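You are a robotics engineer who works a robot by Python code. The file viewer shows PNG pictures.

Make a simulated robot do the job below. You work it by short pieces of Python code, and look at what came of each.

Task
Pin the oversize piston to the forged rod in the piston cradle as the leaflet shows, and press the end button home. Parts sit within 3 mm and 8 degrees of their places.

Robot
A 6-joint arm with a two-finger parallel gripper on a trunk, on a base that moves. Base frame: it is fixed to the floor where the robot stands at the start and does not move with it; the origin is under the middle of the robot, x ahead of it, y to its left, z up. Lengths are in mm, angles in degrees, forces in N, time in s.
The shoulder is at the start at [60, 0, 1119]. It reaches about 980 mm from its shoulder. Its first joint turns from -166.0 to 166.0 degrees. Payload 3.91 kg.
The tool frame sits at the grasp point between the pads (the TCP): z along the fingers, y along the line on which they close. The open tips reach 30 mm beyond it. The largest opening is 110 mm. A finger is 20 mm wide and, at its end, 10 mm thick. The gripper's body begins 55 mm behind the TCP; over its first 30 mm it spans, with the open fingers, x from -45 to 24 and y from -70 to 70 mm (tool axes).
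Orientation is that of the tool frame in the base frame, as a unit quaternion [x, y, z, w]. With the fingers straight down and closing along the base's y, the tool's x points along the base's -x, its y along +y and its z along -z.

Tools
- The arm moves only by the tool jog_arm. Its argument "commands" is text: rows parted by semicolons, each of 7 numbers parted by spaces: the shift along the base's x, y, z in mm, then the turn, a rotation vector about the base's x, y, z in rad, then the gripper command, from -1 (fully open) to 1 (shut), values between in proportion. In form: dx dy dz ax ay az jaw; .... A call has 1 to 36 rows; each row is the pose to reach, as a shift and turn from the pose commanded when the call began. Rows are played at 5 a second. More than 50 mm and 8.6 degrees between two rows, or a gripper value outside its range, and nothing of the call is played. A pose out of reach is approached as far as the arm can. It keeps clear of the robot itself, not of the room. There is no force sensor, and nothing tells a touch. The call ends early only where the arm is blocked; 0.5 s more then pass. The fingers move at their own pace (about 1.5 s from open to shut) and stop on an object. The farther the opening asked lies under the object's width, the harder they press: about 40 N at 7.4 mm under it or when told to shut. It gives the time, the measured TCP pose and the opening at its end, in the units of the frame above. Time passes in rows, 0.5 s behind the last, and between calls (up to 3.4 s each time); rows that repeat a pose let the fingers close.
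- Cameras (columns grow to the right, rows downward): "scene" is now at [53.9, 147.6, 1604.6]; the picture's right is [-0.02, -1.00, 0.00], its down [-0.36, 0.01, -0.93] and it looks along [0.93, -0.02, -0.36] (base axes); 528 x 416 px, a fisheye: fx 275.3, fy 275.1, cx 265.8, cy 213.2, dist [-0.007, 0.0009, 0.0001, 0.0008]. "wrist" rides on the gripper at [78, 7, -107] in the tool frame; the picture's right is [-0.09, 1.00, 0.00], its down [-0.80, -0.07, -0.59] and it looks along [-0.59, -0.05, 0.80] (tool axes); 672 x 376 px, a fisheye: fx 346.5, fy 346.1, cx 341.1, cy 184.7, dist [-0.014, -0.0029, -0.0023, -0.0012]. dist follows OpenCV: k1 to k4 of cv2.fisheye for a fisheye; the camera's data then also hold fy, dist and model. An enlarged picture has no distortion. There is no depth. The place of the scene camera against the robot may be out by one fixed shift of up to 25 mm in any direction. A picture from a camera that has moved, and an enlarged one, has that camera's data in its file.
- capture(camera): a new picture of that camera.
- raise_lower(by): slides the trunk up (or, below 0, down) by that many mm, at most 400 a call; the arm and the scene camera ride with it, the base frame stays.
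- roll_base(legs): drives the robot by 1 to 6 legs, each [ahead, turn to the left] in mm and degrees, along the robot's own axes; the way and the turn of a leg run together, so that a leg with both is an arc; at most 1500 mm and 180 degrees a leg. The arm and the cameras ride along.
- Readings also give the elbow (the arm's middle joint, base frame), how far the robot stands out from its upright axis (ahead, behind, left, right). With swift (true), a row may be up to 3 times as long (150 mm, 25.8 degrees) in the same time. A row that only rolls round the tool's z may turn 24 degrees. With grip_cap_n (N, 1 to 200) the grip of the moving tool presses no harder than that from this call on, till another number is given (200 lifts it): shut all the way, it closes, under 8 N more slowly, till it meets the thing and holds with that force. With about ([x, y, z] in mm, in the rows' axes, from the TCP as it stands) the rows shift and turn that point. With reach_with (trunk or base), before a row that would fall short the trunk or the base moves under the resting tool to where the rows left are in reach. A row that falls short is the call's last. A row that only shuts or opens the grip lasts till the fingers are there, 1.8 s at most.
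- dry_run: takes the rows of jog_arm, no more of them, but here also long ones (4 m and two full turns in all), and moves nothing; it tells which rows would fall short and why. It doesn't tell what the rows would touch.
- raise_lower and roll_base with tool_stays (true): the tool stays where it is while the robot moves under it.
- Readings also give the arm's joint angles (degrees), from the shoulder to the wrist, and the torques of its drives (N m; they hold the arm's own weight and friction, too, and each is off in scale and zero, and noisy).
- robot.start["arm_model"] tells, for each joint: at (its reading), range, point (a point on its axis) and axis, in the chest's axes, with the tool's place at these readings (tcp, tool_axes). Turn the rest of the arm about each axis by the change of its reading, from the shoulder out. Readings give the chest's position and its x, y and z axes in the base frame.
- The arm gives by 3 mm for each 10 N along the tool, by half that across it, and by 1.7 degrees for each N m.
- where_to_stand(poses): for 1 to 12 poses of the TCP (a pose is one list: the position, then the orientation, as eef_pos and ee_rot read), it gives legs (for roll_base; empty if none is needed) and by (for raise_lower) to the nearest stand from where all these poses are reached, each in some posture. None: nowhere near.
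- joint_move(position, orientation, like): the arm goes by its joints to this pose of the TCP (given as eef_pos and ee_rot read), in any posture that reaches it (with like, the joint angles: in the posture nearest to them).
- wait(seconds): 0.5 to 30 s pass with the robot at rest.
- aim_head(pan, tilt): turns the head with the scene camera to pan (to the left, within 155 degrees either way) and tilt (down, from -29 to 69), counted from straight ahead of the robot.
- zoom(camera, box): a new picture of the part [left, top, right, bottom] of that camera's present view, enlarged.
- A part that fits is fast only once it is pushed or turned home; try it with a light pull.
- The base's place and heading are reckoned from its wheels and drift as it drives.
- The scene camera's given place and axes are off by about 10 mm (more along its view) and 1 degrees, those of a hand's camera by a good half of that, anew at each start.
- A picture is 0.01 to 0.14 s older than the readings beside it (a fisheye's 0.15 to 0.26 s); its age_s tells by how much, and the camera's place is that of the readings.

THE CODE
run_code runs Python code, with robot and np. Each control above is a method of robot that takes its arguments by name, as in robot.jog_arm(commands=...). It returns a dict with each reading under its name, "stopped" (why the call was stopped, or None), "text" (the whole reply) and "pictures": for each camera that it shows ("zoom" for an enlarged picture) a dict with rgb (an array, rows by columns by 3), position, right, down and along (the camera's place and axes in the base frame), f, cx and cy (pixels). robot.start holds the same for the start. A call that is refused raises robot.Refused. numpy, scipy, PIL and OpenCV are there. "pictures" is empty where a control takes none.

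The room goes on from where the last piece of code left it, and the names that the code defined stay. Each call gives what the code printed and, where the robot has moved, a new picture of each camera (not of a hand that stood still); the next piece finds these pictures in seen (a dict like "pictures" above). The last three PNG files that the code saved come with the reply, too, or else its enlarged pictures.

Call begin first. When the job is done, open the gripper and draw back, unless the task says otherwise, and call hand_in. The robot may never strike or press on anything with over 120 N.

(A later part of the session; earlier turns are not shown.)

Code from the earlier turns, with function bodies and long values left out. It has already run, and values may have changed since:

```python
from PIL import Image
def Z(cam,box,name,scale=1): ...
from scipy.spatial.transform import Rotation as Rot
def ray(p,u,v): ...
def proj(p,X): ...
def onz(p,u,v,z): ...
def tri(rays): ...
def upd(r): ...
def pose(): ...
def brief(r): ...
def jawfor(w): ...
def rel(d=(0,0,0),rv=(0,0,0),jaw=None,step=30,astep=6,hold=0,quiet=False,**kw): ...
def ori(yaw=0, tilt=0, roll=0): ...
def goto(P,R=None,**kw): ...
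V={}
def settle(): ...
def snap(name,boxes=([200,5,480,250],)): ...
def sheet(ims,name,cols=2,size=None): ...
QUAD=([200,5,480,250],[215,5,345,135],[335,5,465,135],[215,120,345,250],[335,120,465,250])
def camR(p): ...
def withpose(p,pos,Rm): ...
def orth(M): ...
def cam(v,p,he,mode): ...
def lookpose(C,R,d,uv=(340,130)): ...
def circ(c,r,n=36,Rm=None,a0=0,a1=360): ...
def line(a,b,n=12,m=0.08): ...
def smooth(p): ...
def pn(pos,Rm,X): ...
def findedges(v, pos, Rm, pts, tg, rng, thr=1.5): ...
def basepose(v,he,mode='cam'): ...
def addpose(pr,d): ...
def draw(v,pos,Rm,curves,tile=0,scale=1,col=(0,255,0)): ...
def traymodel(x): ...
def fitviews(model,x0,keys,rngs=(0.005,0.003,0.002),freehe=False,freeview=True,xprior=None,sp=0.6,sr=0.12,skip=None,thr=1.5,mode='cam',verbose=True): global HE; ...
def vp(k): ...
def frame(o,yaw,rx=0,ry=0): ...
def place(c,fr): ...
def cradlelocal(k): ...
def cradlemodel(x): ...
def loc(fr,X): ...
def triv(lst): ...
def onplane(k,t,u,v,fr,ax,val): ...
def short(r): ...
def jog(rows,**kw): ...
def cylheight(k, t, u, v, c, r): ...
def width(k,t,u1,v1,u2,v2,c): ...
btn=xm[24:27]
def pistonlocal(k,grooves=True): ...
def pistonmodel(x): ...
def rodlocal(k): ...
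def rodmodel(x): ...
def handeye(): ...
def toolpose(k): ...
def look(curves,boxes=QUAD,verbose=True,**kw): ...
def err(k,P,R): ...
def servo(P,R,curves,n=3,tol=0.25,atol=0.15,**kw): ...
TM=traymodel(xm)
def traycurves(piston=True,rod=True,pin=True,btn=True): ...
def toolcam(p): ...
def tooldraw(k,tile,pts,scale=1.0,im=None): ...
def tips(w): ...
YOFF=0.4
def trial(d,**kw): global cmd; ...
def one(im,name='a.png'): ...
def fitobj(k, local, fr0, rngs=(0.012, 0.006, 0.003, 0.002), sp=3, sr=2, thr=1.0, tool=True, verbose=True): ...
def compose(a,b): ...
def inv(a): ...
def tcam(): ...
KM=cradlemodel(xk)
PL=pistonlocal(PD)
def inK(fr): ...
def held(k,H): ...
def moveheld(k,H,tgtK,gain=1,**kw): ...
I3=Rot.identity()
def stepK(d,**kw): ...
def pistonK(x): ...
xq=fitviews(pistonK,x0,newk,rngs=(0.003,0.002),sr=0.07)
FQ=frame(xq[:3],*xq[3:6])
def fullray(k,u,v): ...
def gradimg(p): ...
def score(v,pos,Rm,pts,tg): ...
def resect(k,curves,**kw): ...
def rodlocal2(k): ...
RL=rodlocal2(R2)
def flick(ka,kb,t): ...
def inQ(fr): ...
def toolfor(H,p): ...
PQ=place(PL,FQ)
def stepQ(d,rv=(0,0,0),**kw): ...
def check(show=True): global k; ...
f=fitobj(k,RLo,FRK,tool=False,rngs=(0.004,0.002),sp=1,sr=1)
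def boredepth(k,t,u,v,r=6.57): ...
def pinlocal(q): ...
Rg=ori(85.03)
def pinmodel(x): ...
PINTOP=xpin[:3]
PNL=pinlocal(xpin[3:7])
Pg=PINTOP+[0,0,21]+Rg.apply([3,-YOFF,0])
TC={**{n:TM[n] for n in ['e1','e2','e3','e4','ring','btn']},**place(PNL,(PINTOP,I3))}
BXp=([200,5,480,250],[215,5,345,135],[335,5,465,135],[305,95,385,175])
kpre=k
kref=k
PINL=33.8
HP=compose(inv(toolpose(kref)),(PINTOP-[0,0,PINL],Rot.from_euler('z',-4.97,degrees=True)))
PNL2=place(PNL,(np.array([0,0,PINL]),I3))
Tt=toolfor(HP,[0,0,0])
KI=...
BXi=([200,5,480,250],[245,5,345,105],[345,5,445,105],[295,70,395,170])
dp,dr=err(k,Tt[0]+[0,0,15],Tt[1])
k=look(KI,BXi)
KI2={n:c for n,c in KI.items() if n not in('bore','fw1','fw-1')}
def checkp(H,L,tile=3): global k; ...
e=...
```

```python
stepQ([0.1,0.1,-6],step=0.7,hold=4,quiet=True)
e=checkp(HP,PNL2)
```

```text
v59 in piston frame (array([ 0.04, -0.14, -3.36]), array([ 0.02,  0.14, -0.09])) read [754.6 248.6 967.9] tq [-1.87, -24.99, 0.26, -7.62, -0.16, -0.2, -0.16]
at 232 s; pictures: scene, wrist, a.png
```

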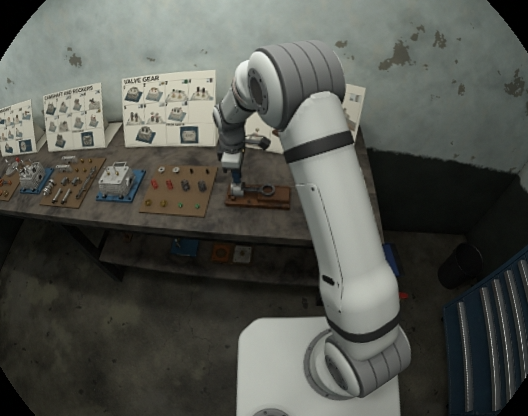

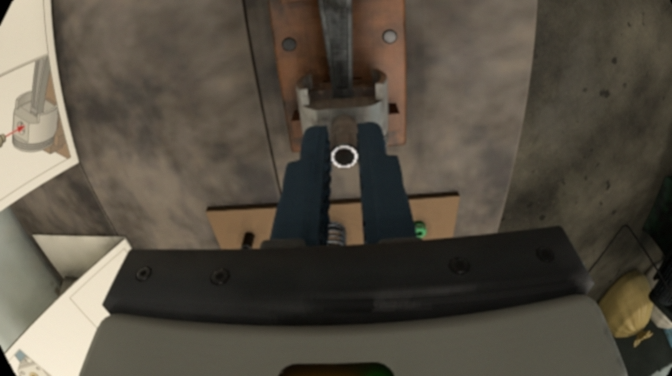

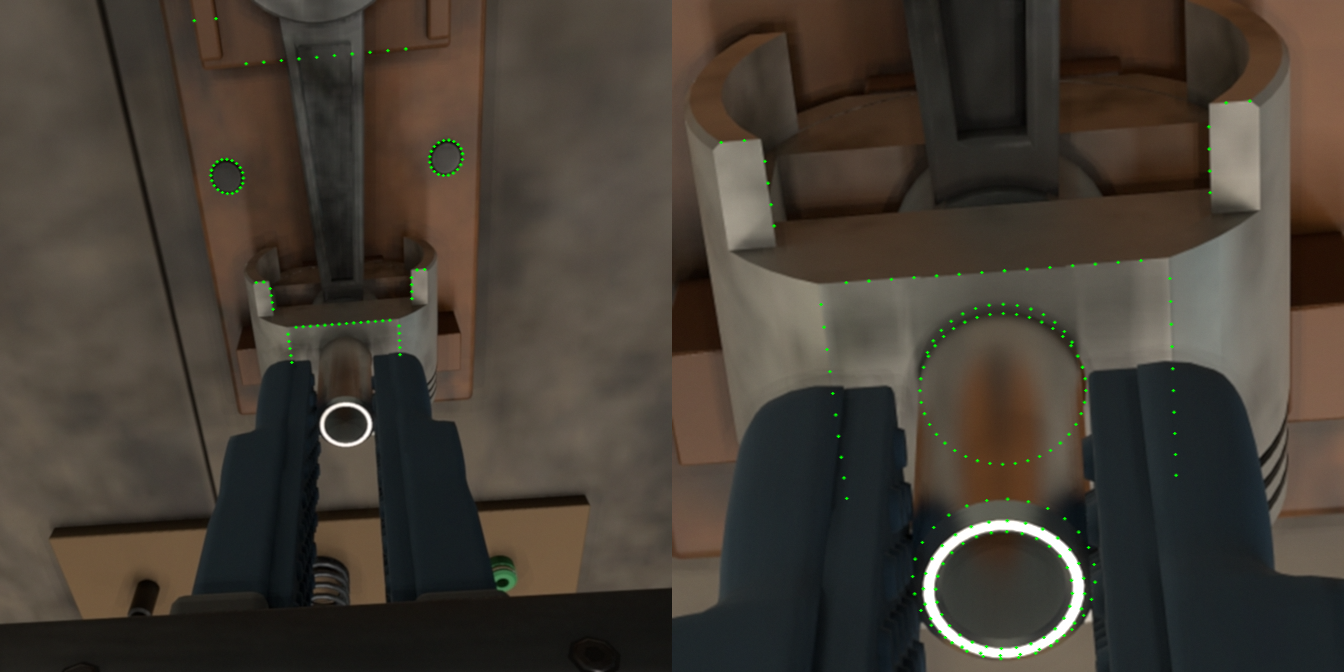

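```python
for dz in (-8,-6,-5.5):
    z0=e[2]
    stepQ([0,0,dz],step=1,hold=3,quiet=True)
    e=checkp(HP,PNL2)
    if e[2]>z0+dz+2 or V[k]['tq'][1]>-22: print('resistance');break
```

```text
v60 in piston frame (array([ -0.27,   0.16, -11.54]), array([-0.09,  0.12, -0.13])) read [753.5 248.4 958.5] tq [-1.61, -25.08, 0.35, -7.58, -0.19, -0.05, -0.16]
v61 in piston frame (array([  0.08,  -0.02, -16.68]), array([-0.15,  0.08, -0.12])) read [752.9 248.3 953.5] tq [-1.57, -24.54, 0.09, -7.26, -0.12, -0.15, -0.12]
v62 in piston frame (array([  0.67,  -0.02, -22.81]), array([-0.04,  0.23, -0.14])) read [754.6 249.1 947.9] tq [-1.5, -25.77, 0.12, -7.14, -0.15, -0.2, -0.19]
at 239 s; pictures: scene, wrist, a.png
```

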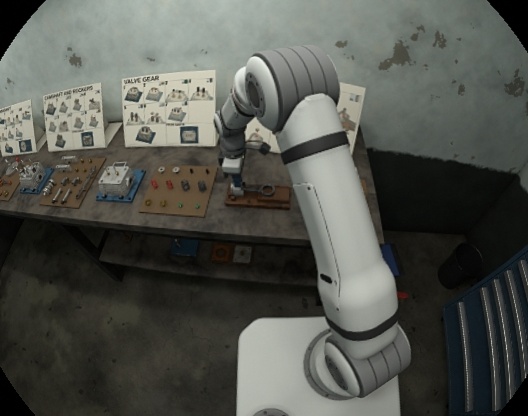

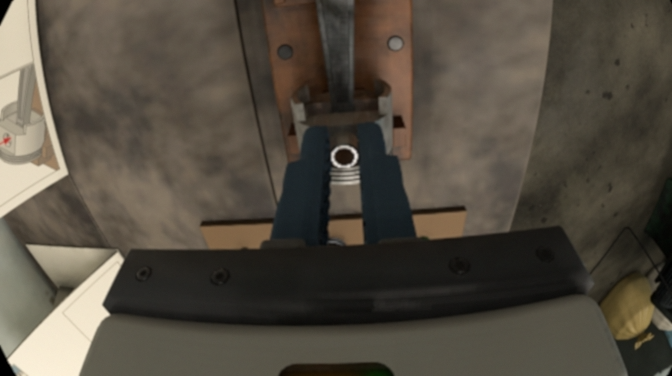

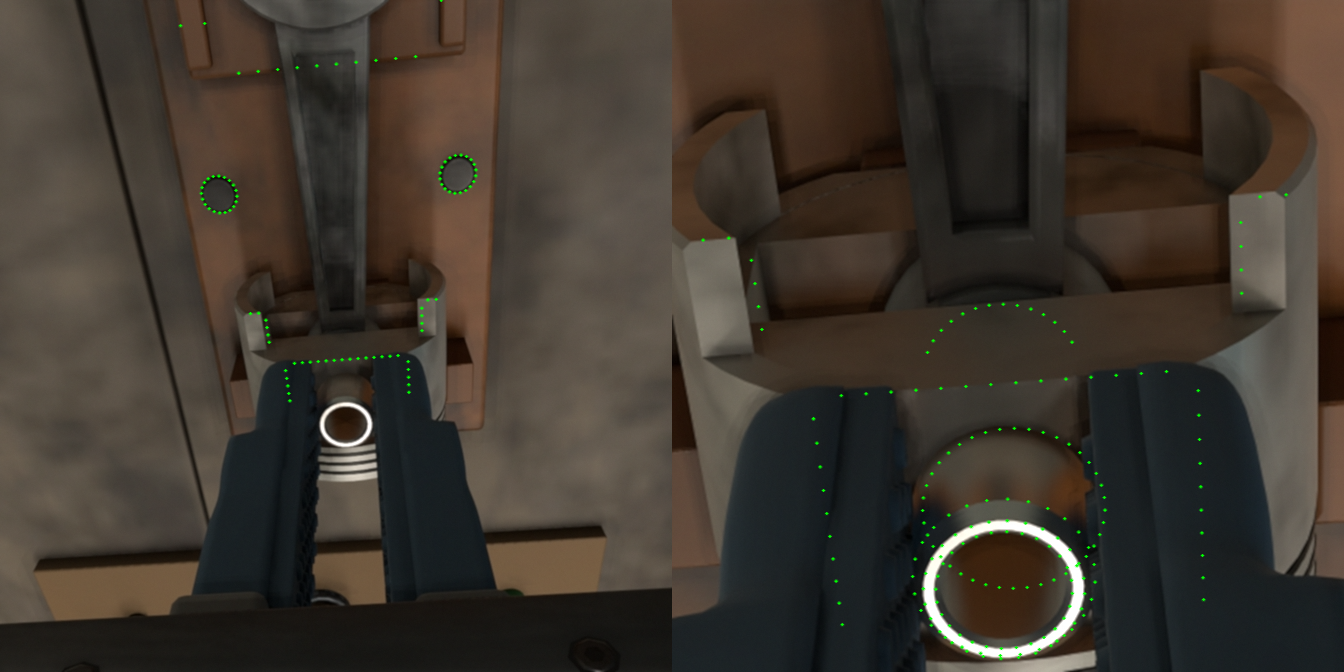

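```python
stepQ([-0.5,0,0],hold=6,quiet=True)
e=checkp(HP,PNL2)
rel(jaw=jawfor(26),hold=3)
k=look(KI2,BXi);im1=V[k]['z'][3]['rgb']
rel([0,0,25],step=6,hold=2)
k=look(KI,BXi)
sheet([im1,draw(V[k],*vp(k),KI,3)],'b.png')
```

```text
v63 in piston frame (array([ -0.17,   0.03, -23.28]), array([-0.04, -0.01, -0.13])) read [752.5 248.7 947.4] tq [-2.06, -25.09, 0.13, -7.18, -0.15, 0.01, -0.17]
t 242.6 P [752.3 248.4 947.8] rv [ 0.    0.13 85.22] w 25.9 stop None tq [-2.04, -25.22, 0.11, -6.73, -0.17, -0.08, -0.19]
v64 resect [-0.43  0.08  1.62 -0.08  0.04 -0.08] n 77 med 0.61
v64 tool [753.77 247.31 948.07] read [752.2 248.4 947.8] w 25.9 drot [-0.16 -0.03 -0.3 ]
t 244.7 P [753.5 249.1 972.2] rv [ 0.    0.13 85.22] w 25.9 stop None tq [-2.0, -24.67, -0.01, -7.53, -0.19, -0.01, -0.19]
v65 resect [-0.15 -1.76  1.88 -0.15  0.09 -0.03] n 131 med 0.36
v65 tool [754.6  247.57 972.32] read [753.5 249.2 972.2] w 25.9 drot [-0.22  0.11 -0.23]
at 245 s; pictures: scene, wrist, a.png, b.png
```

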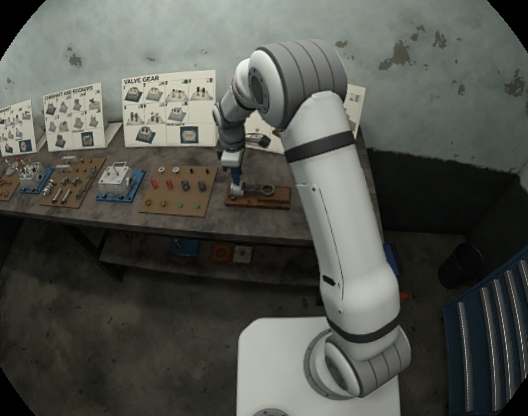

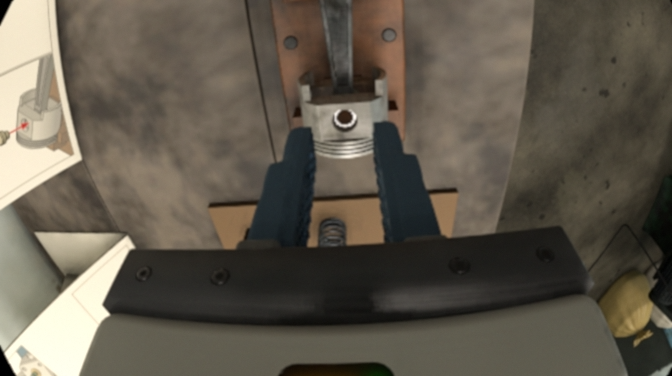

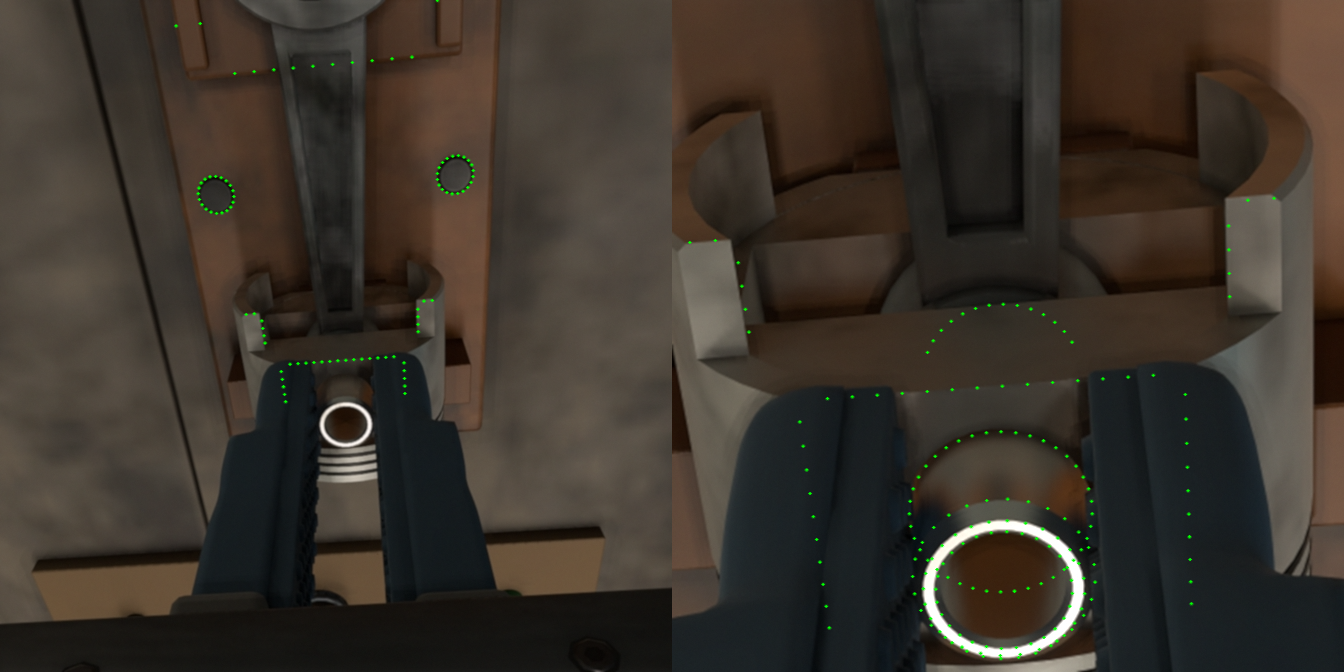

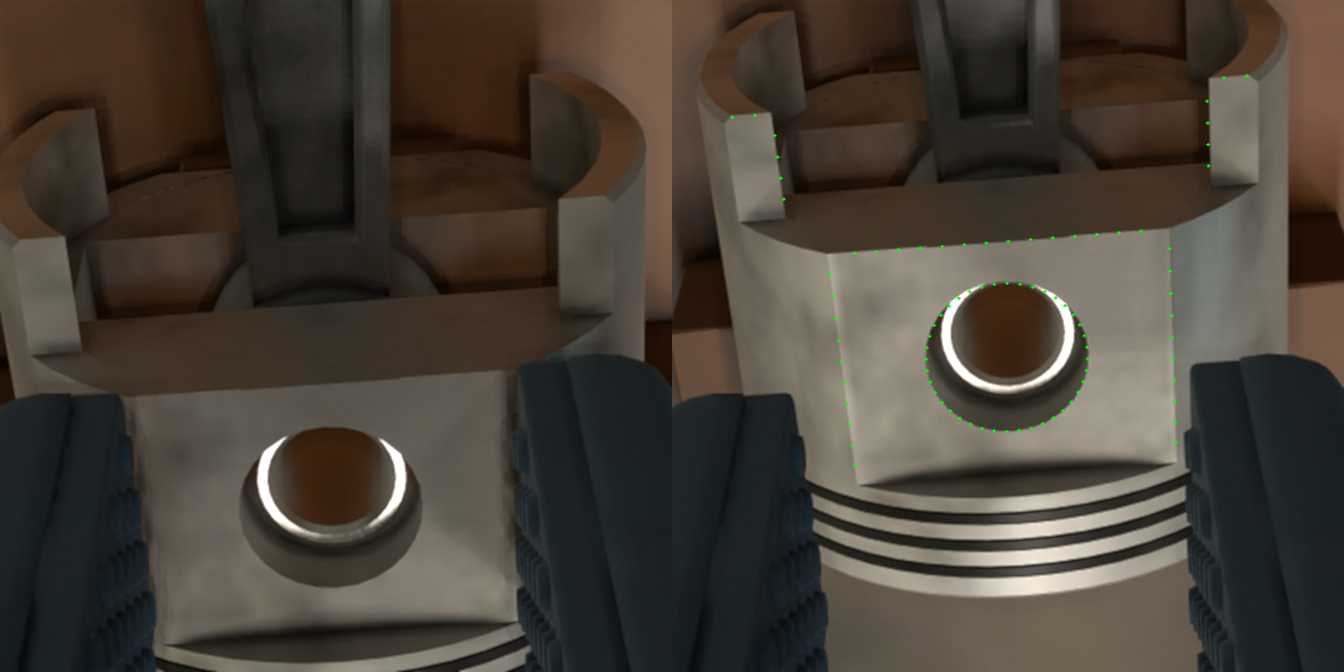

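```python
ks=[k]
for y,t,d in [(85,20,200),(20,15,200)]:
    R=ori(y,t);P=lookpose(FQ[0],R,d,(340,110));assert P[2]>975
    goto(P,R,quiet=True,hold=2);ks.append(look(KI,QUAD+([305,75,375,145],)))
KA2={n:KM[n] for n in('s-1','s1','ro-1','ro1','ri-1','ri1')}
def pistonK(x):
    fr=frame(x[:3],*x[3:6]);c=place(PL,fr);c.update(KA2)
    c.update(place({'pa':circ(x[6:9],5.49,16),'pb':circ(x[6:9],4.65,16)},fr));return c
x0=np.r_[xq,0,0,-4.7]
xq2=fitviews(pistonK,x0,ks,rngs=(0.003,0.002,0.0015),sr=0.07)
print(xq2,xq,inK(frame(xq2[:3],*xq2[3:6])))
def btnlocal(b):
    return {'t':circ([0,0,0],b[0],24),'o':circ([0,0,-b[2]],b[1],24)}
BT=np.r_[btn[:2],869.6]
bl={**btnlocal([5.5,6.38,0.9]),'hb':circ([0,0,-4.5],6.38,12,None,110,250),'sb':circ([0,0,-12],3.9,8,None,110,250)}
sheet([draw(V[ks[1]],*vp(ks[1]),pistonK(xq2),5),draw(V[ks[2]],*vp(ks[2]),pistonK(xq2),5),draw(V['s2'],*vp('s2'),place(bl,(BT,I3)),3,2)[400:1072,300:972],draw(V['u5'],*vp('u5'),place(bl,(BT,I3)),3,3)[0:672,1000:1672]],'a.png')
```

```text
v66 resect [-0.57 -0.58  0.16 -0.12  0.12 -0.1 ] n 135 med 0.29
v66 tool [756.34 271.75 986.89] read [754.9 272.4 987.2] w 25.9 drot [ 0.02  0.12 -0.13]
v67 resect [-0.3   0.26  1.67 -0.12  0.09 -0.13] n 148 med 0.36
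v67 tool [767.92 254.52 988.67] read [769.2 254.5 988. ] w 25.9 drot [-0.16 -0.01 -0.13]
rng 0.003 n 781 med 0.2
rng 0.002 n 783 med 0.192
rng 0.0015 n 771 med 0.189
[753.65 249.97 914.46  -4.98  -0.15   0.03  -0.11  -0.1   -4.34] [753.84 250.28 914.73  -4.97  -0.02  -0.07] (array([-0.05,  0.49, 42.28]), array([-0.15,  0.03, -0.  ]))
at 250 s; pictures: scene, wrist, a.png
```

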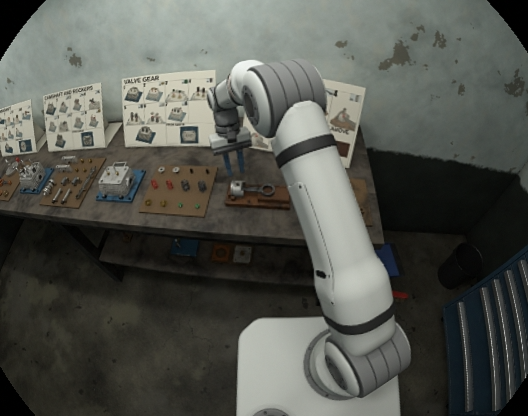

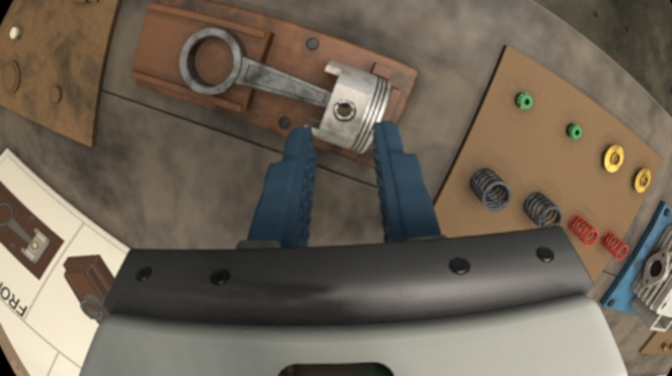

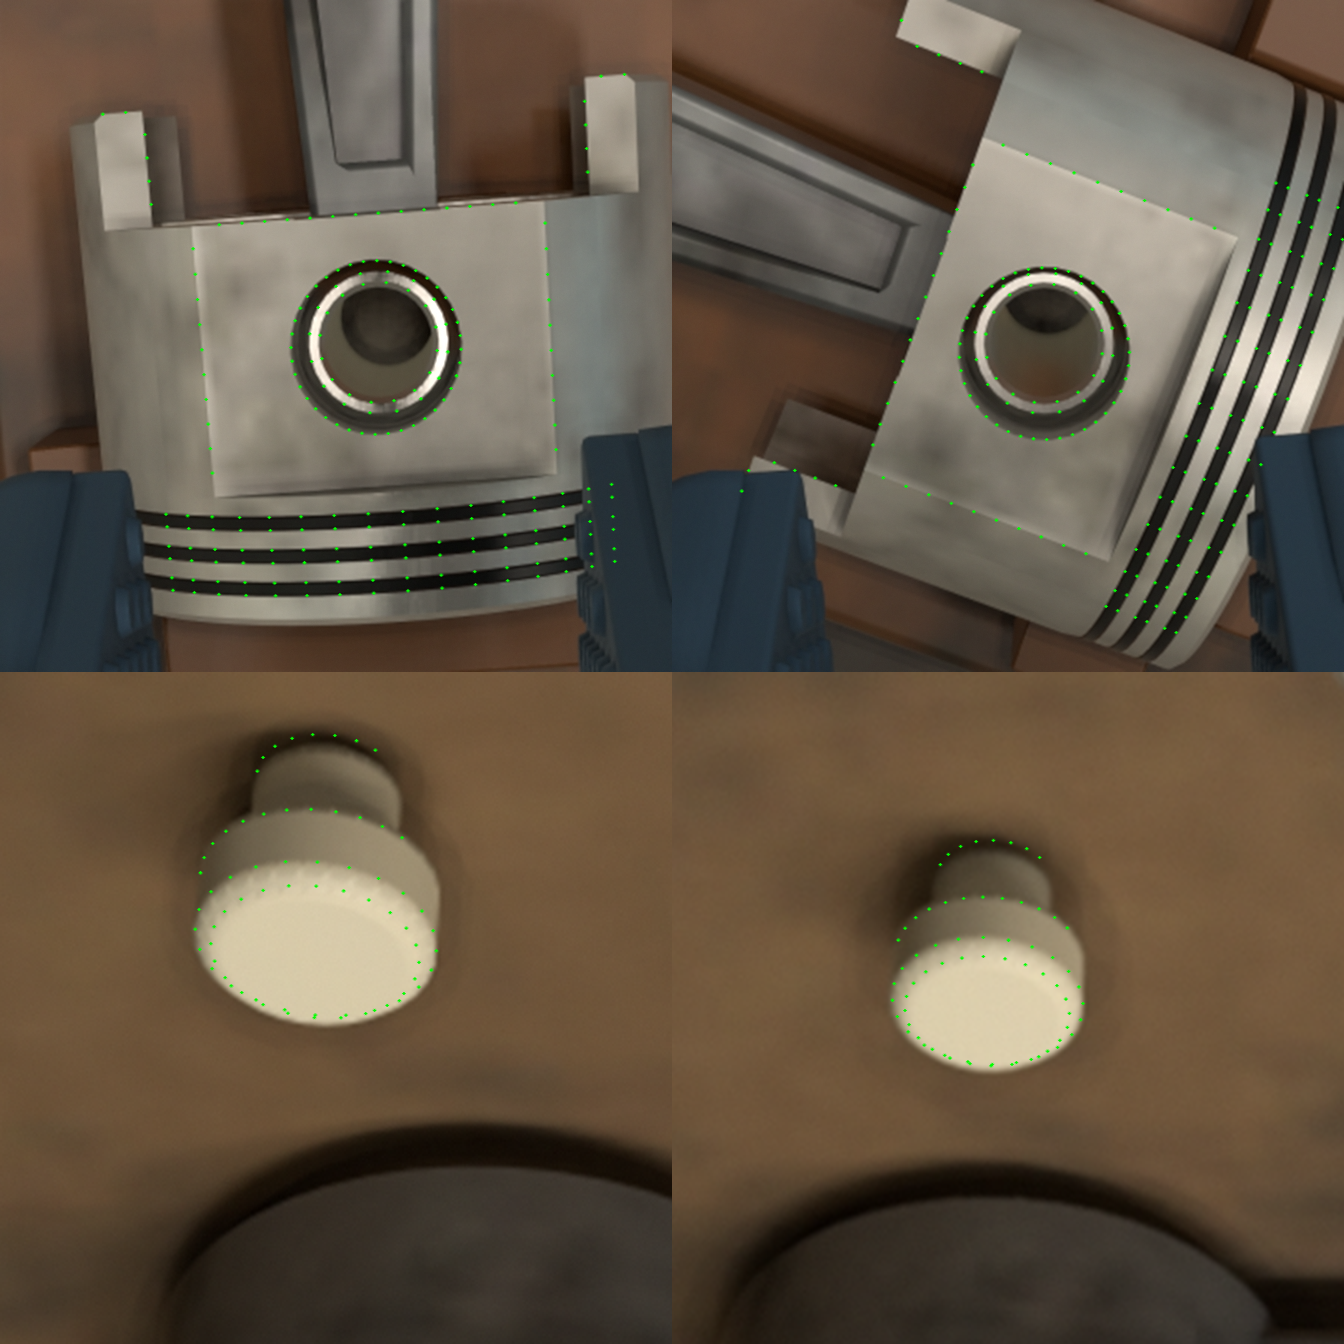

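```python
FQ=frame(xq2[:3],xq2[3],-0.08,0);PQ=place(PL,FQ)
KI={**{n:KM[n] for n in('s-1','s1','bed','ro-1','ro1','ri-1','ri1')},**{n:PQ[n] for n in ('fs','ti-1','ti1','te-1','te1','bore','fw1','fw-1')}}
KI2={n:c for n,c in KI.items() if n not in('bore','fw1','fw-1')}
KI2['fw1']=(PQ['fw1'][0][:5],PQ['fw1'][1][:5]);KI2['fw-1']=(PQ['fw-1'][0][:5],PQ['fw-1'][1][:5])
BT=np.r_[btn[:2],870.1]
BL={'o':circ([0,0,-1.35],6.38,10,None,200,340),'hb':circ([0,0,-5.0],6.38,10,None,200,340),'far':circ([0,0,-0.7],5.95,10,None,30,150),'sb':circ([0,0,-12.0],3.9,6,None,220,320)}
Rg=ori(85.03);Pg=np.r_[BT[:2],865.3+30]+Rg.apply([3,-YOFF,0]);print(Pg)
goto([740,60,1000],ori(60),jaw=jawfor(28))
goto(Pg+[0,0,55],Rg,hold=4)
TC={**{n:TM[n] for n in ['e1','e2','e3','e4','ring','btn']}}
BXp=([200,5,480,250],[215,5,345,135],[335,5,465,135],[305,95,385,175])
k=look(TC,BXp);e=err(k,Pg,Rg);print(e)
rel(e[0]+[0,0,12],e[1],step=8,hold=5)
k=look(TC,BXp);e=err(k,Pg,Rg);print(e)
FB=(BT,Rot.from_euler('z',-4.97,degrees=True))
sheet([draw(V[k],*vp(k),TC,0),draw(V[k],*vp(k),place(BL,FB),3)],'a.png')
```

```text
[ 746.46 -114.28  895.3 ]
t 252.5 P [ 737.7   61.3 1000.5] rv [ 0.24 -0.12 60.  ] w 27.8 stop None tq [-2.18, -20.2, 0.64, -7.16, -0.23, -0.08, -0.11]
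t 254.7 P [ 747.  -116.   949.1] rv [-0.13  0.   84.81] w 27.8 stop None tq [-1.89, -23.09, 0.05, -6.63, -0.26, -0.14, -0.14]
v68 resect [ 0.67  0.21  1.51  0.1  -0.08  0.04] n 130 med 0.26
v68 tool [ 747.96 -116.02  949.05] read [ 747.1 -116.   949.1] w 27.8 drot [ 0.05 -0.   -0.  ]
(array([ -1.51,   1.74, -53.75]), array([0.04, 0.08, 0.22]))
t 257.5 P [ 746.5 -113.2  905.3] rv [-0.25  0.   85.38] w 27.8 stop None tq [-1.71, -24.08, 0.15, -5.84, -0.2, -0.1, -0.22]
v69 resect [-1.53 -0.62  2.22  0.04 -0.02 -0.05] n 101 med 0.22
v69 tool [ 746.88 -113.29  907.22] read [ 746.5 -113.2  905.4] w 27.8 drot [ 0.1   0.04 -0.08]
(array([ -0.43,  -0.99, -11.92]), array([ 0.07,  0.12, -0.27]))
at 258 s; pictures: scene, wrist, a.png
```

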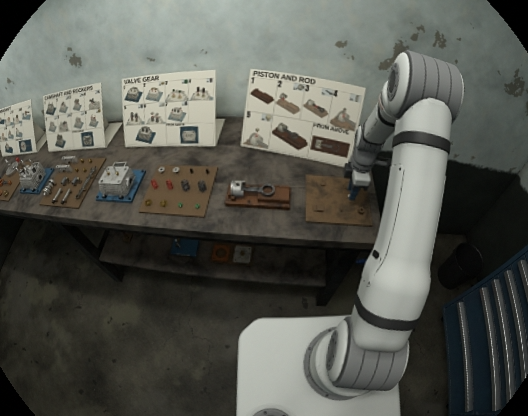

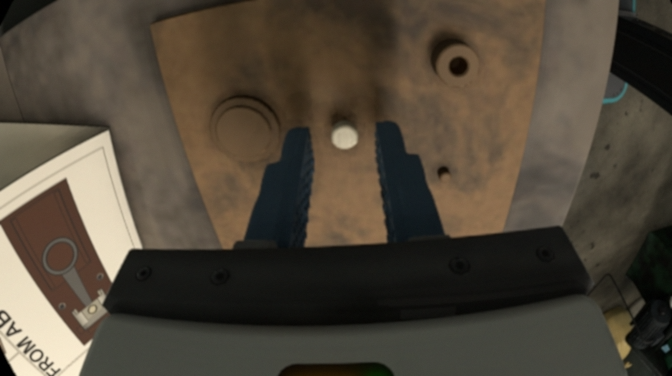

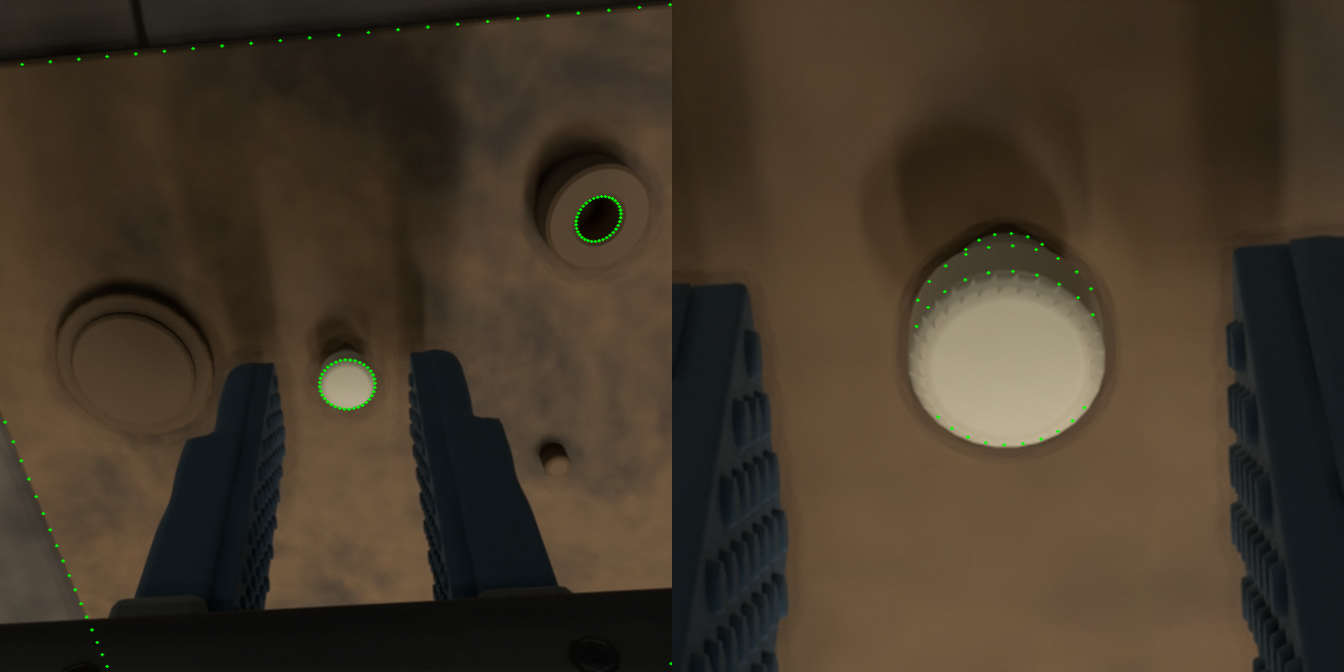

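```python
rel(e[0]*[0.6,0.8,1],e[1]*0.6,step=2.5,hold=5)
k=look(TC,BXp);e=err(k,Pg,Rg);print(e)
for i in range(5):
    if abs(e[0][0])<0.35 and abs(e[0][2])<0.6: break
    rel([e[0][0]*0.7,0,e[0][2]*0.6],hold=6,quiet=True);k=look(TC,BXp,verbose=False);e=err(k,Pg,Rg);print(e)
kpre=k
sheet([draw(V[k],*vp(k),TC,0),draw(V[k],*vp(k),place(BL,FB),3)],'a.png')
```

```text
t 260.1 P [ 746.6 -114.1  895.5] rv [-0.13  0.13 84.81] w 27.8 stop None tq [-1.75, -24.27, -0.07, -5.63, -0.18, -0.09, -0.15]
v70 resect [ 0.02 -0.35  0.84  0.02  0.01  0.12] n 100 med 0.38
v70 tool [ 747.29 -114.04  895.92] read [ 746.6 -114.1  895.5] w 27.8 drot [ 0.15 -0.08 -0.06]
(array([-0.84, -0.24, -0.62]), array([0.01, 0.08, 0.28]))
(array([-0.08, -0.27, -0.37]), array([0.06, 0.05, 0.26]))
at 263 s; pictures: scene, wrist, a.png
```

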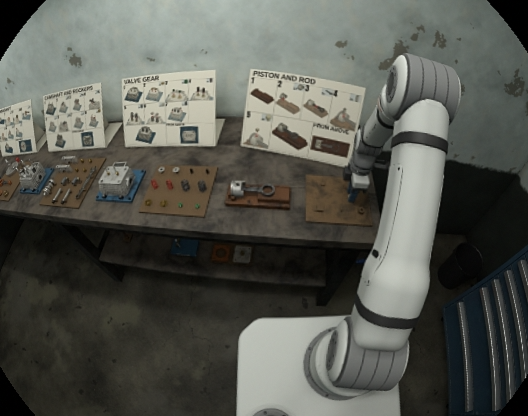

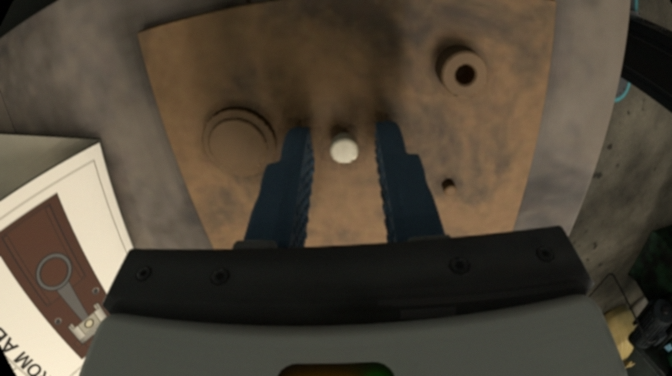

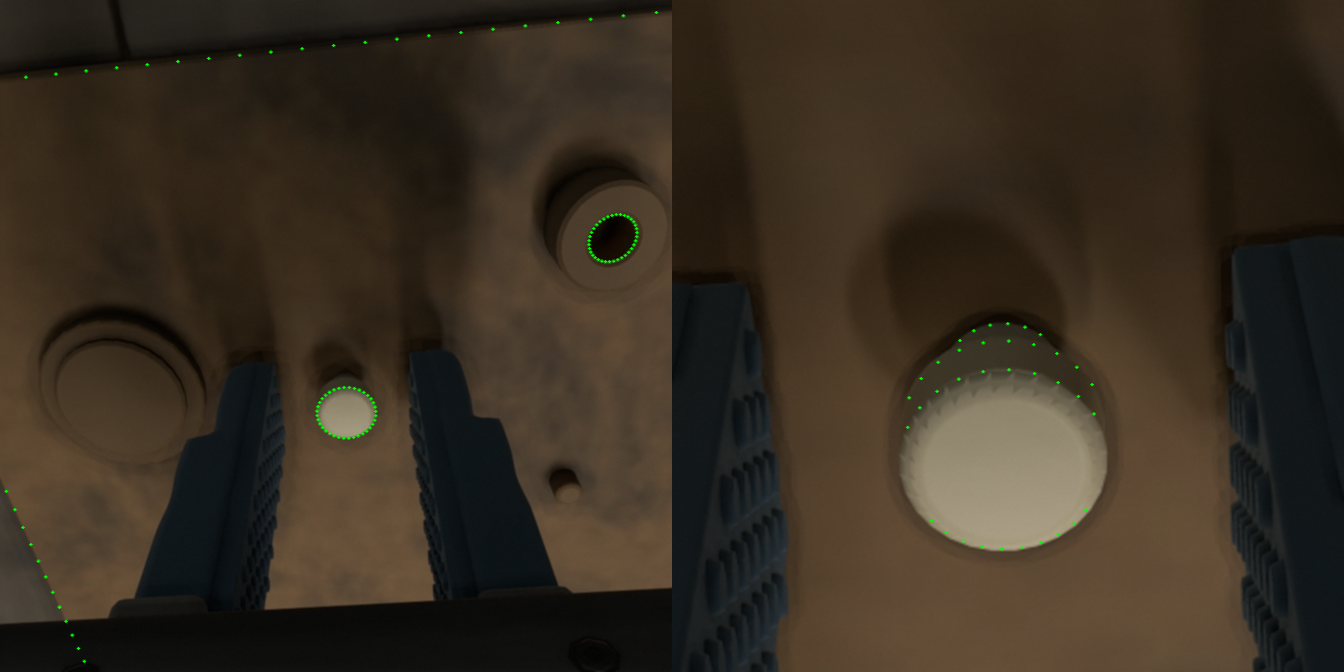

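```python
r=rel(jaw=1,grip_cap_n=20,hold=3)
kref=look({n:TM[n] for n in ['e1','e2','e3','e4','ring']},BXp);print(err(kref,Pg,Rg))
HB=compose(inv(toolpose(kpre)),FB);print(HB[0],compose(inv(toolpose(kref)),FB)[0])
rel([0,0,12],step=3,hold=2)
k=look(None,BXp)
sheet([draw(V[kref],*tcam(),place(BL,HB),3),draw(V[k],*tcam(),place(BL,HB),3)],'a.png')
```

```text
t 264.7 P [ 745.1 -113.7  895.9] rv [ 0.    0.25 84.81] w 11.7 stop None tq [-1.63, -24.3, 0.27, -6.19, -0.24, -0.08, -0.13]
v72 resect [-0.87 -0.49  0.76  0.    0.01 -0.07] n 67 med 0.08
v72 tool [ 746.64 -114.07  896.13] read [ 745.7 -112.7  895.6] w 11.7 drot [ 0.15 -0.15 -0.08]
(array([-0.18, -0.21, -0.83]), array([ 0.  , -0.02,  0.3 ]))
[-2.75  0.5  25.56] [-2.77  0.57 26.03]
t 266.5 P [ 745.2 -114.   908.1] rv [ 0.    0.25 84.81] w 11.7 stop None tq [-1.85, -23.49, 0.48, -6.46, -0.18, -0.11, -0.16]
v73 tool [ 746.43 -113.93  907.39] read [ 745.3 -114.   908. ] w 11.7 drot [ 0.18 -0.09 -0.11]
at 267 s; pictures: scene, wrist, a.png
```

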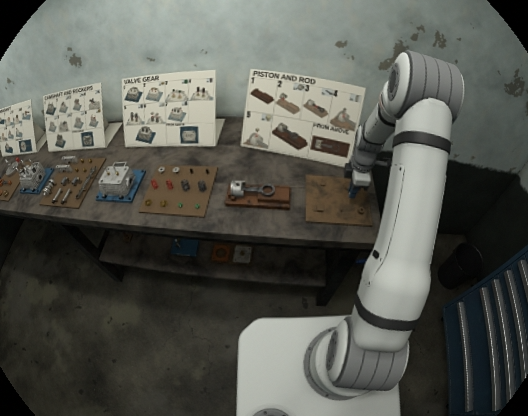

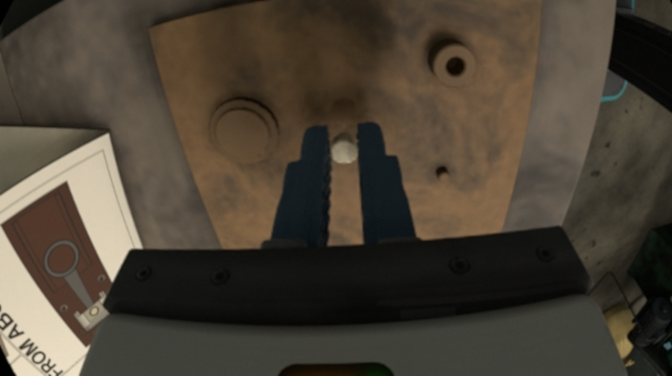

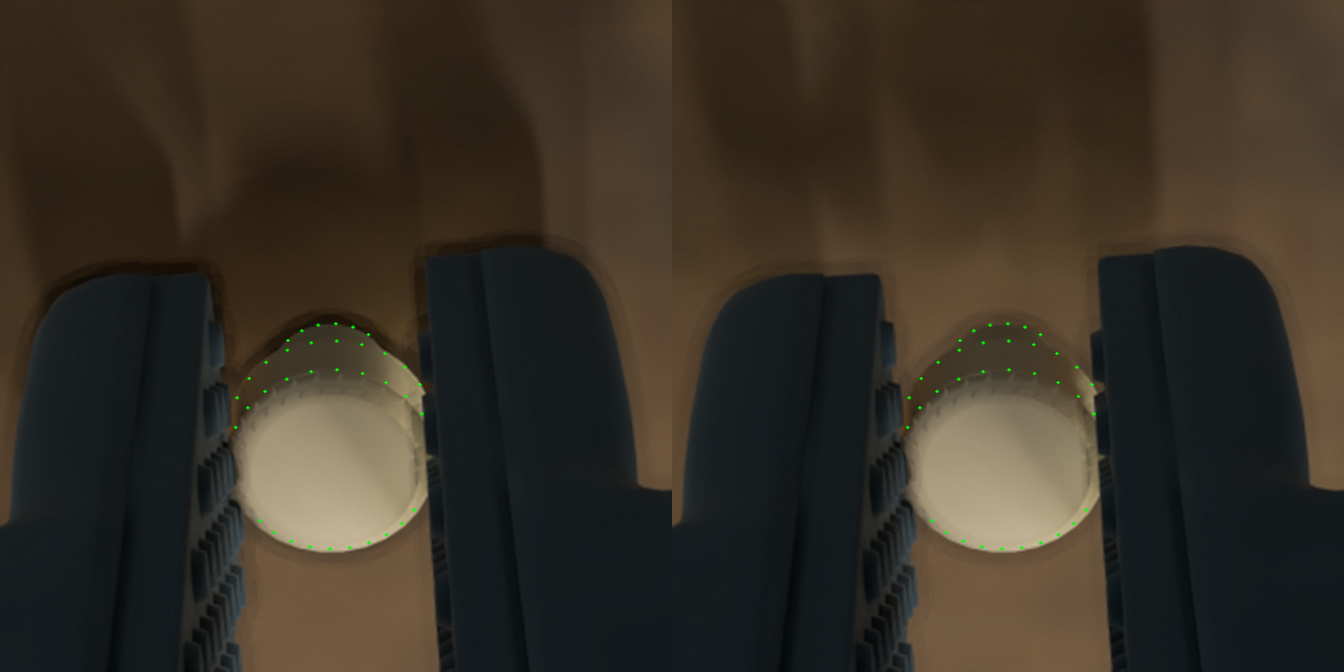

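```python
rel([0,0,80],step=20)
Tt=toolfor(HB,[0,0,0]);print(Tt[0])
goto(Tt[0]+[0,0,45],Tt[1],step=25,hold=3)
BXi=([200,5,480,250],[245,5,345,105],[345,5,445,105],[295,85,395,185])
k=look(KI,BXi);print(inQ(held(k,HB)))
dp,dr=err(k,Tt[0]+[0,0,25],Tt[1]);rel(dp,dr,step=5,hold=5)
e=checkp(HB,BL)
stepQ([-0.6*e[0],-0.6*e[1],13-e[2]],step=2,hold=5,quiet=True)
e=checkp(HB,BL)
for i in range(5):
    if np.abs(e[:2]).max()<0.3: break
    stepQ([-0.6*e[0],-0.6*e[1],0],hold=6,quiet=True);e=checkp(HB,BL)
```

```text
t 268.2 P [ 744.2 -113.4  987.4] rv [-0.13  0.13 84.81] w 11.7 stop None tq [-2.12, -21.19, 0.7, -6.91, -0.19, 0.02, -0.16]
[753.87 247.25 940.03]
t 271.9 P [755.2 247.5 984. ] rv [ 0.    0.25 84.81] w 11.7 stop None tq [-1.4, -25.02, 0.49, -7.33, -0.09, -0.13, -0.25]
v74 resect [ 0.44 -0.98  0.22 -0.03 -0.01 -0.02] n 131 med 0.16
v74 tool [755.81 246.27 984.43] read [755.2 247.2 984. ] w 11.7 drot [ 0.06 -0.03 -0.07]
(array([ 1.93, -0.86, 44.4 ]), array([ 0.03,  0.19, -0.02]))
t 274.3 P [753.8 248.  966.2] rv [ 0.    0.25 84.81] w 11.7 stop None tq [-1.72, -24.66, 0.19, -7.26, -0.16, -0.05, -0.2]
v75 in piston frame (array([-0.07,  0.38, 25.48]), array([-0.06,  0.18,  0.03])) read [753.7 248.  966.3] tq [-1.46, -24.5, 0.78, -7.52, -0.14, -0.04, -0.18]
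v76 in piston frame (array([-0.11, -0.89, 12.47]), array([-0.09,  0.19, -0.  ])) read [752.7 247.5 953.5] tq [-1.45, -25.11, 0.01, -7.39, -0.22, -0.03, -0.2]
v77 in piston frame (array([-0.09, -0.01, 12.51]), array([ 0.05,  0.11, -0.01])) read [753.  248.7 953.1] tq [-2.07, -25.18, 0.1, -7.15, -0.2, -0.05, -0.18]
at 280 s; pictures: scene, wrist, a.png
```

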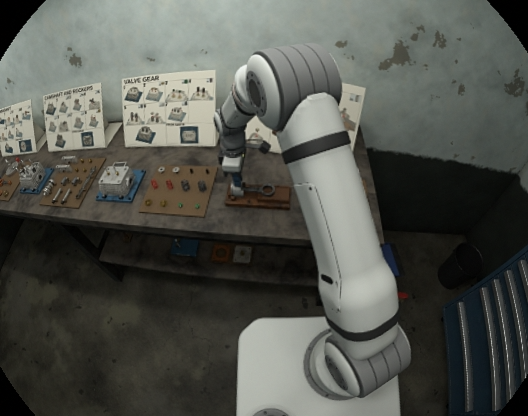

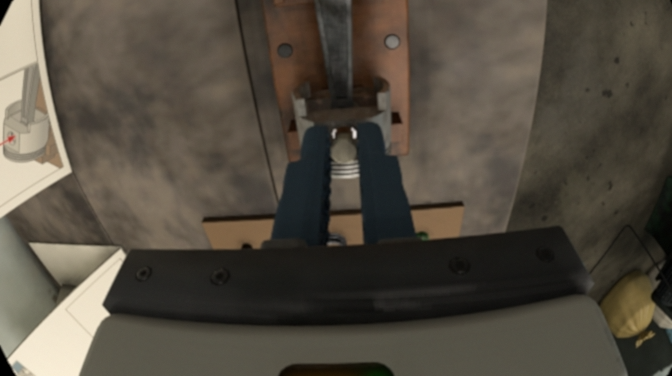

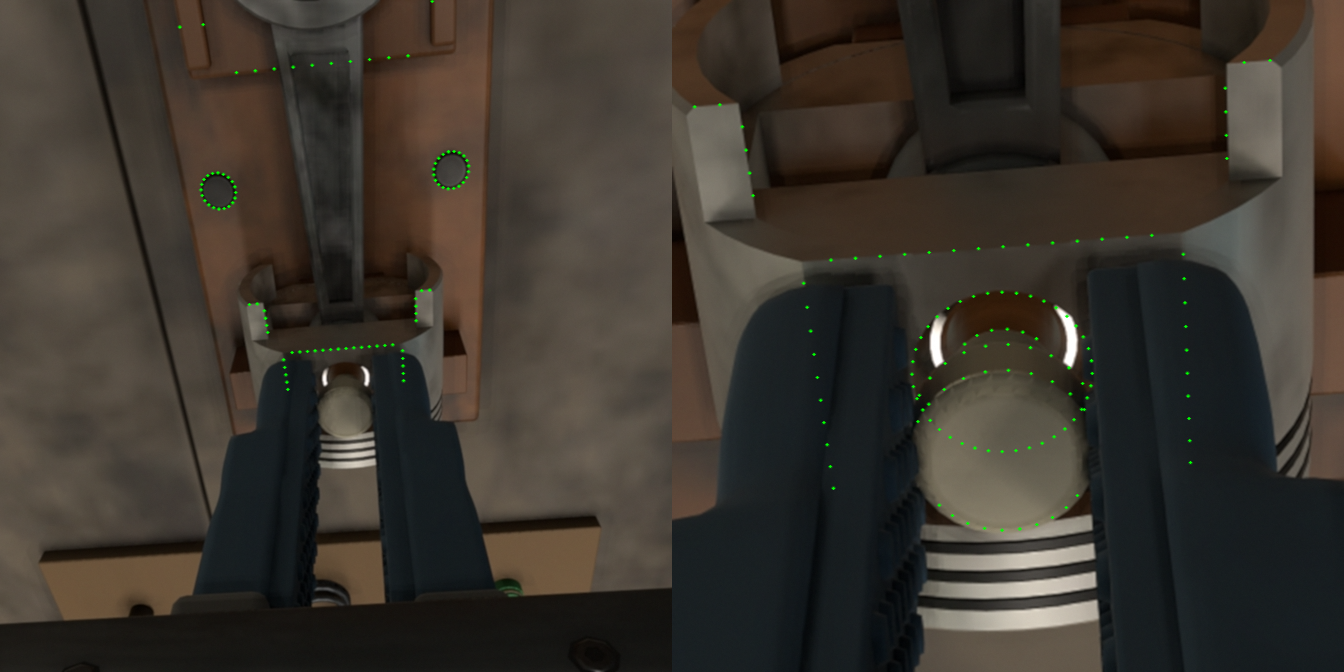

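```python
stepQ([0,0,-5],step=0.7,hold=4,quiet=True)
e=checkp(HB,BL)
im1=np.array(Image.open('a.png'))
if e[2]<8.6 and V[k]['tq'][1]<-23 and np.abs(e[:2]).max()<0.8:
    stepQ([-0.4*e[0],-0.4*e[1],5.3-e[2]],step=0.5,hold=4,quiet=True)
    e=checkp(HB,BL)
one(im1,'b.png')
```

```text
v78 in piston frame (array([-0.49, -0.11,  6.3 ]), array([ 0.01,  0.13, -0.02])) read [752.9 248.8 947.8] tq [-1.68, -24.83, 0.29, -7.16, -0.18, -0.07, -0.18]
v79 in piston frame (array([-0.24, -0.79,  6.54]), array([-0.02,  0.14, -0.05])) read [753.2 247.9 947.6] tq [-1.6, -25.01, 0.3, -6.94, -0.32, 0.09, -0.2]
at 285 s; pictures: scene, wrist, a.png, b.png
```

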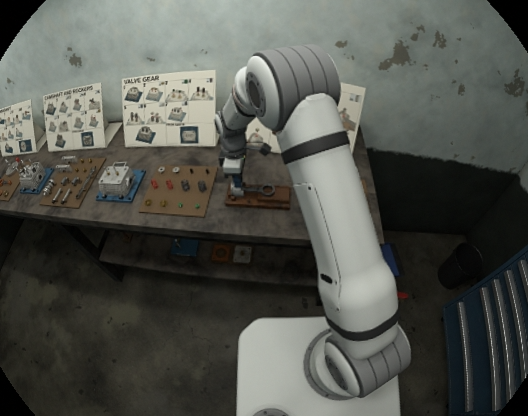

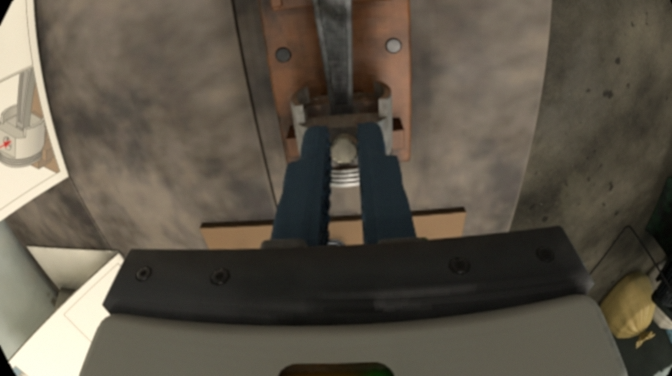

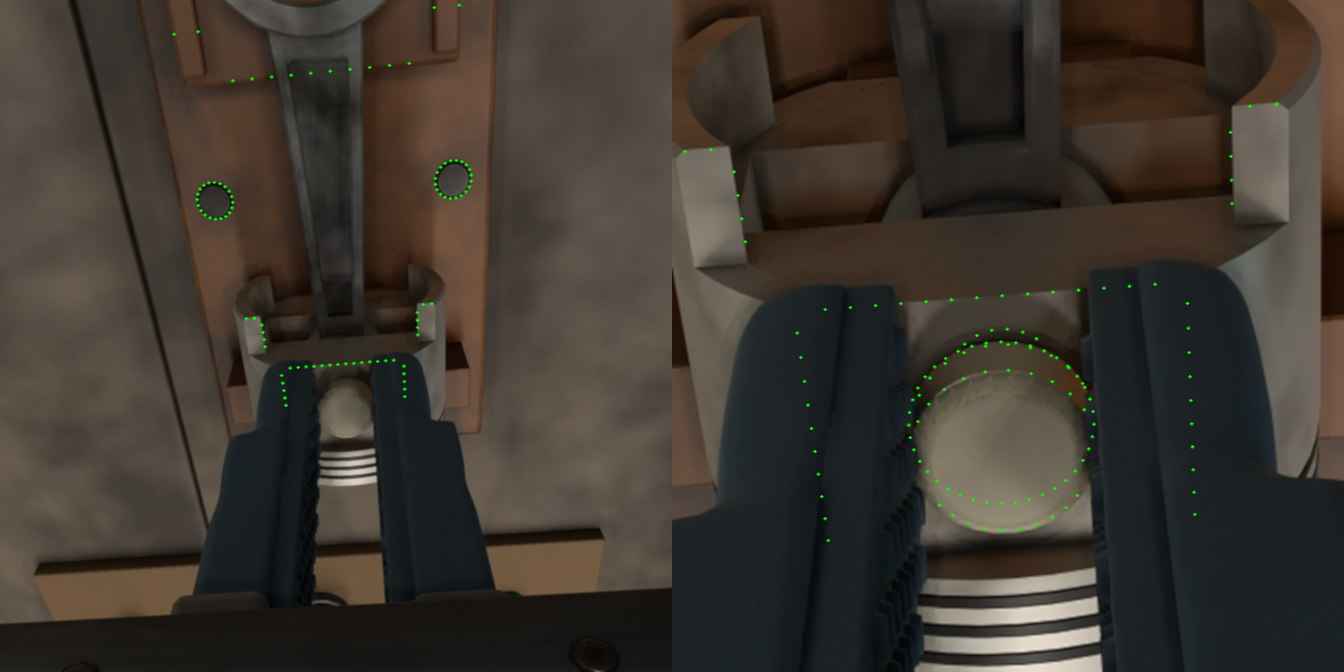

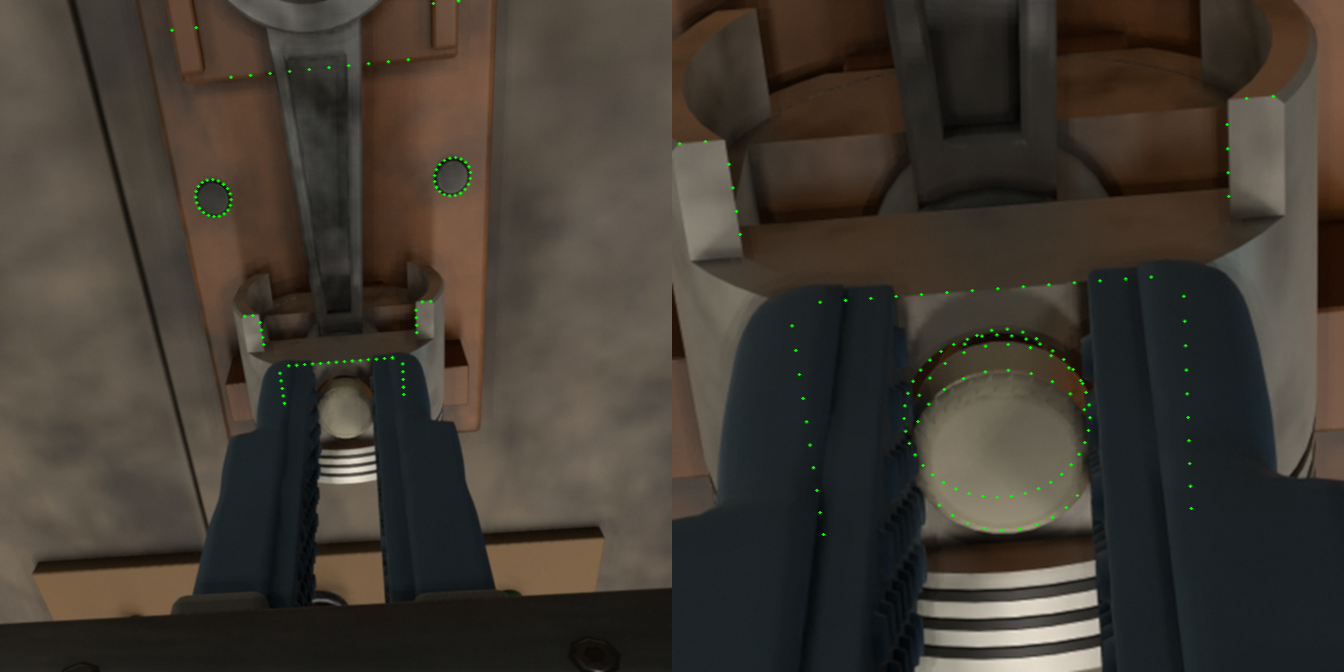

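```python
stepQ([0.1,0.4,-1.5],step=0.5,hold=4,quiet=True)
e=checkp(HB,BL)
rel(jaw=jawfor(26),hold=3)
k=look(KI2,BXi);im1=V[k]['z'][3]['rgb']
rel([0,0,20],step=5,hold=2)
k=look(KI2,BXi)
sheet([im1,V[k]['z'][3]['rgb']],'b.png')
```

```text
v80 in piston frame (array([0.05, 0.45, 5.64]), array([-0.13,  0.17, -0.03])) read [754.2 249.  945.1] tq [-1.98, -24.97, 0.33, -7.18, -0.14, -0.11, -0.14]
t 288.2 P [754.4 249.1 945.2] rv [-0.13  0.13 84.81] w 25.8 stop None tq [-1.92, -24.35, -0.04, -6.53, -0.24, -0.06, -0.14]
v81 resect [-0.41 -1.3   0.98 -0.13  0.01 -0.  ] n 83 med 0.42
v81 tool [754.23 247.85 945.8 ] read [754.4 249.1 945.2] w 25.8 drot [-0.09  0.11 -0.09]
t 290.0 P [754.3 247.7 965.6] rv [ 0.    0.25 84.81] w 25.8 stop None tq [-1.58, -24.29, -0.09, -7.67, -0.21, -0.06, -0.14]
v82 resect [-0.47 -0.19  0.09 -0.12  0.04 -0.03] n 84 med 0.37
v82 tool [754.19 246.91 965.21] read [754.3 247.7 965.5] w 25.8 drot [-0.02 -0.08 -0.07]
at 291 s; pictures: scene, wrist, a.png, b.png
```

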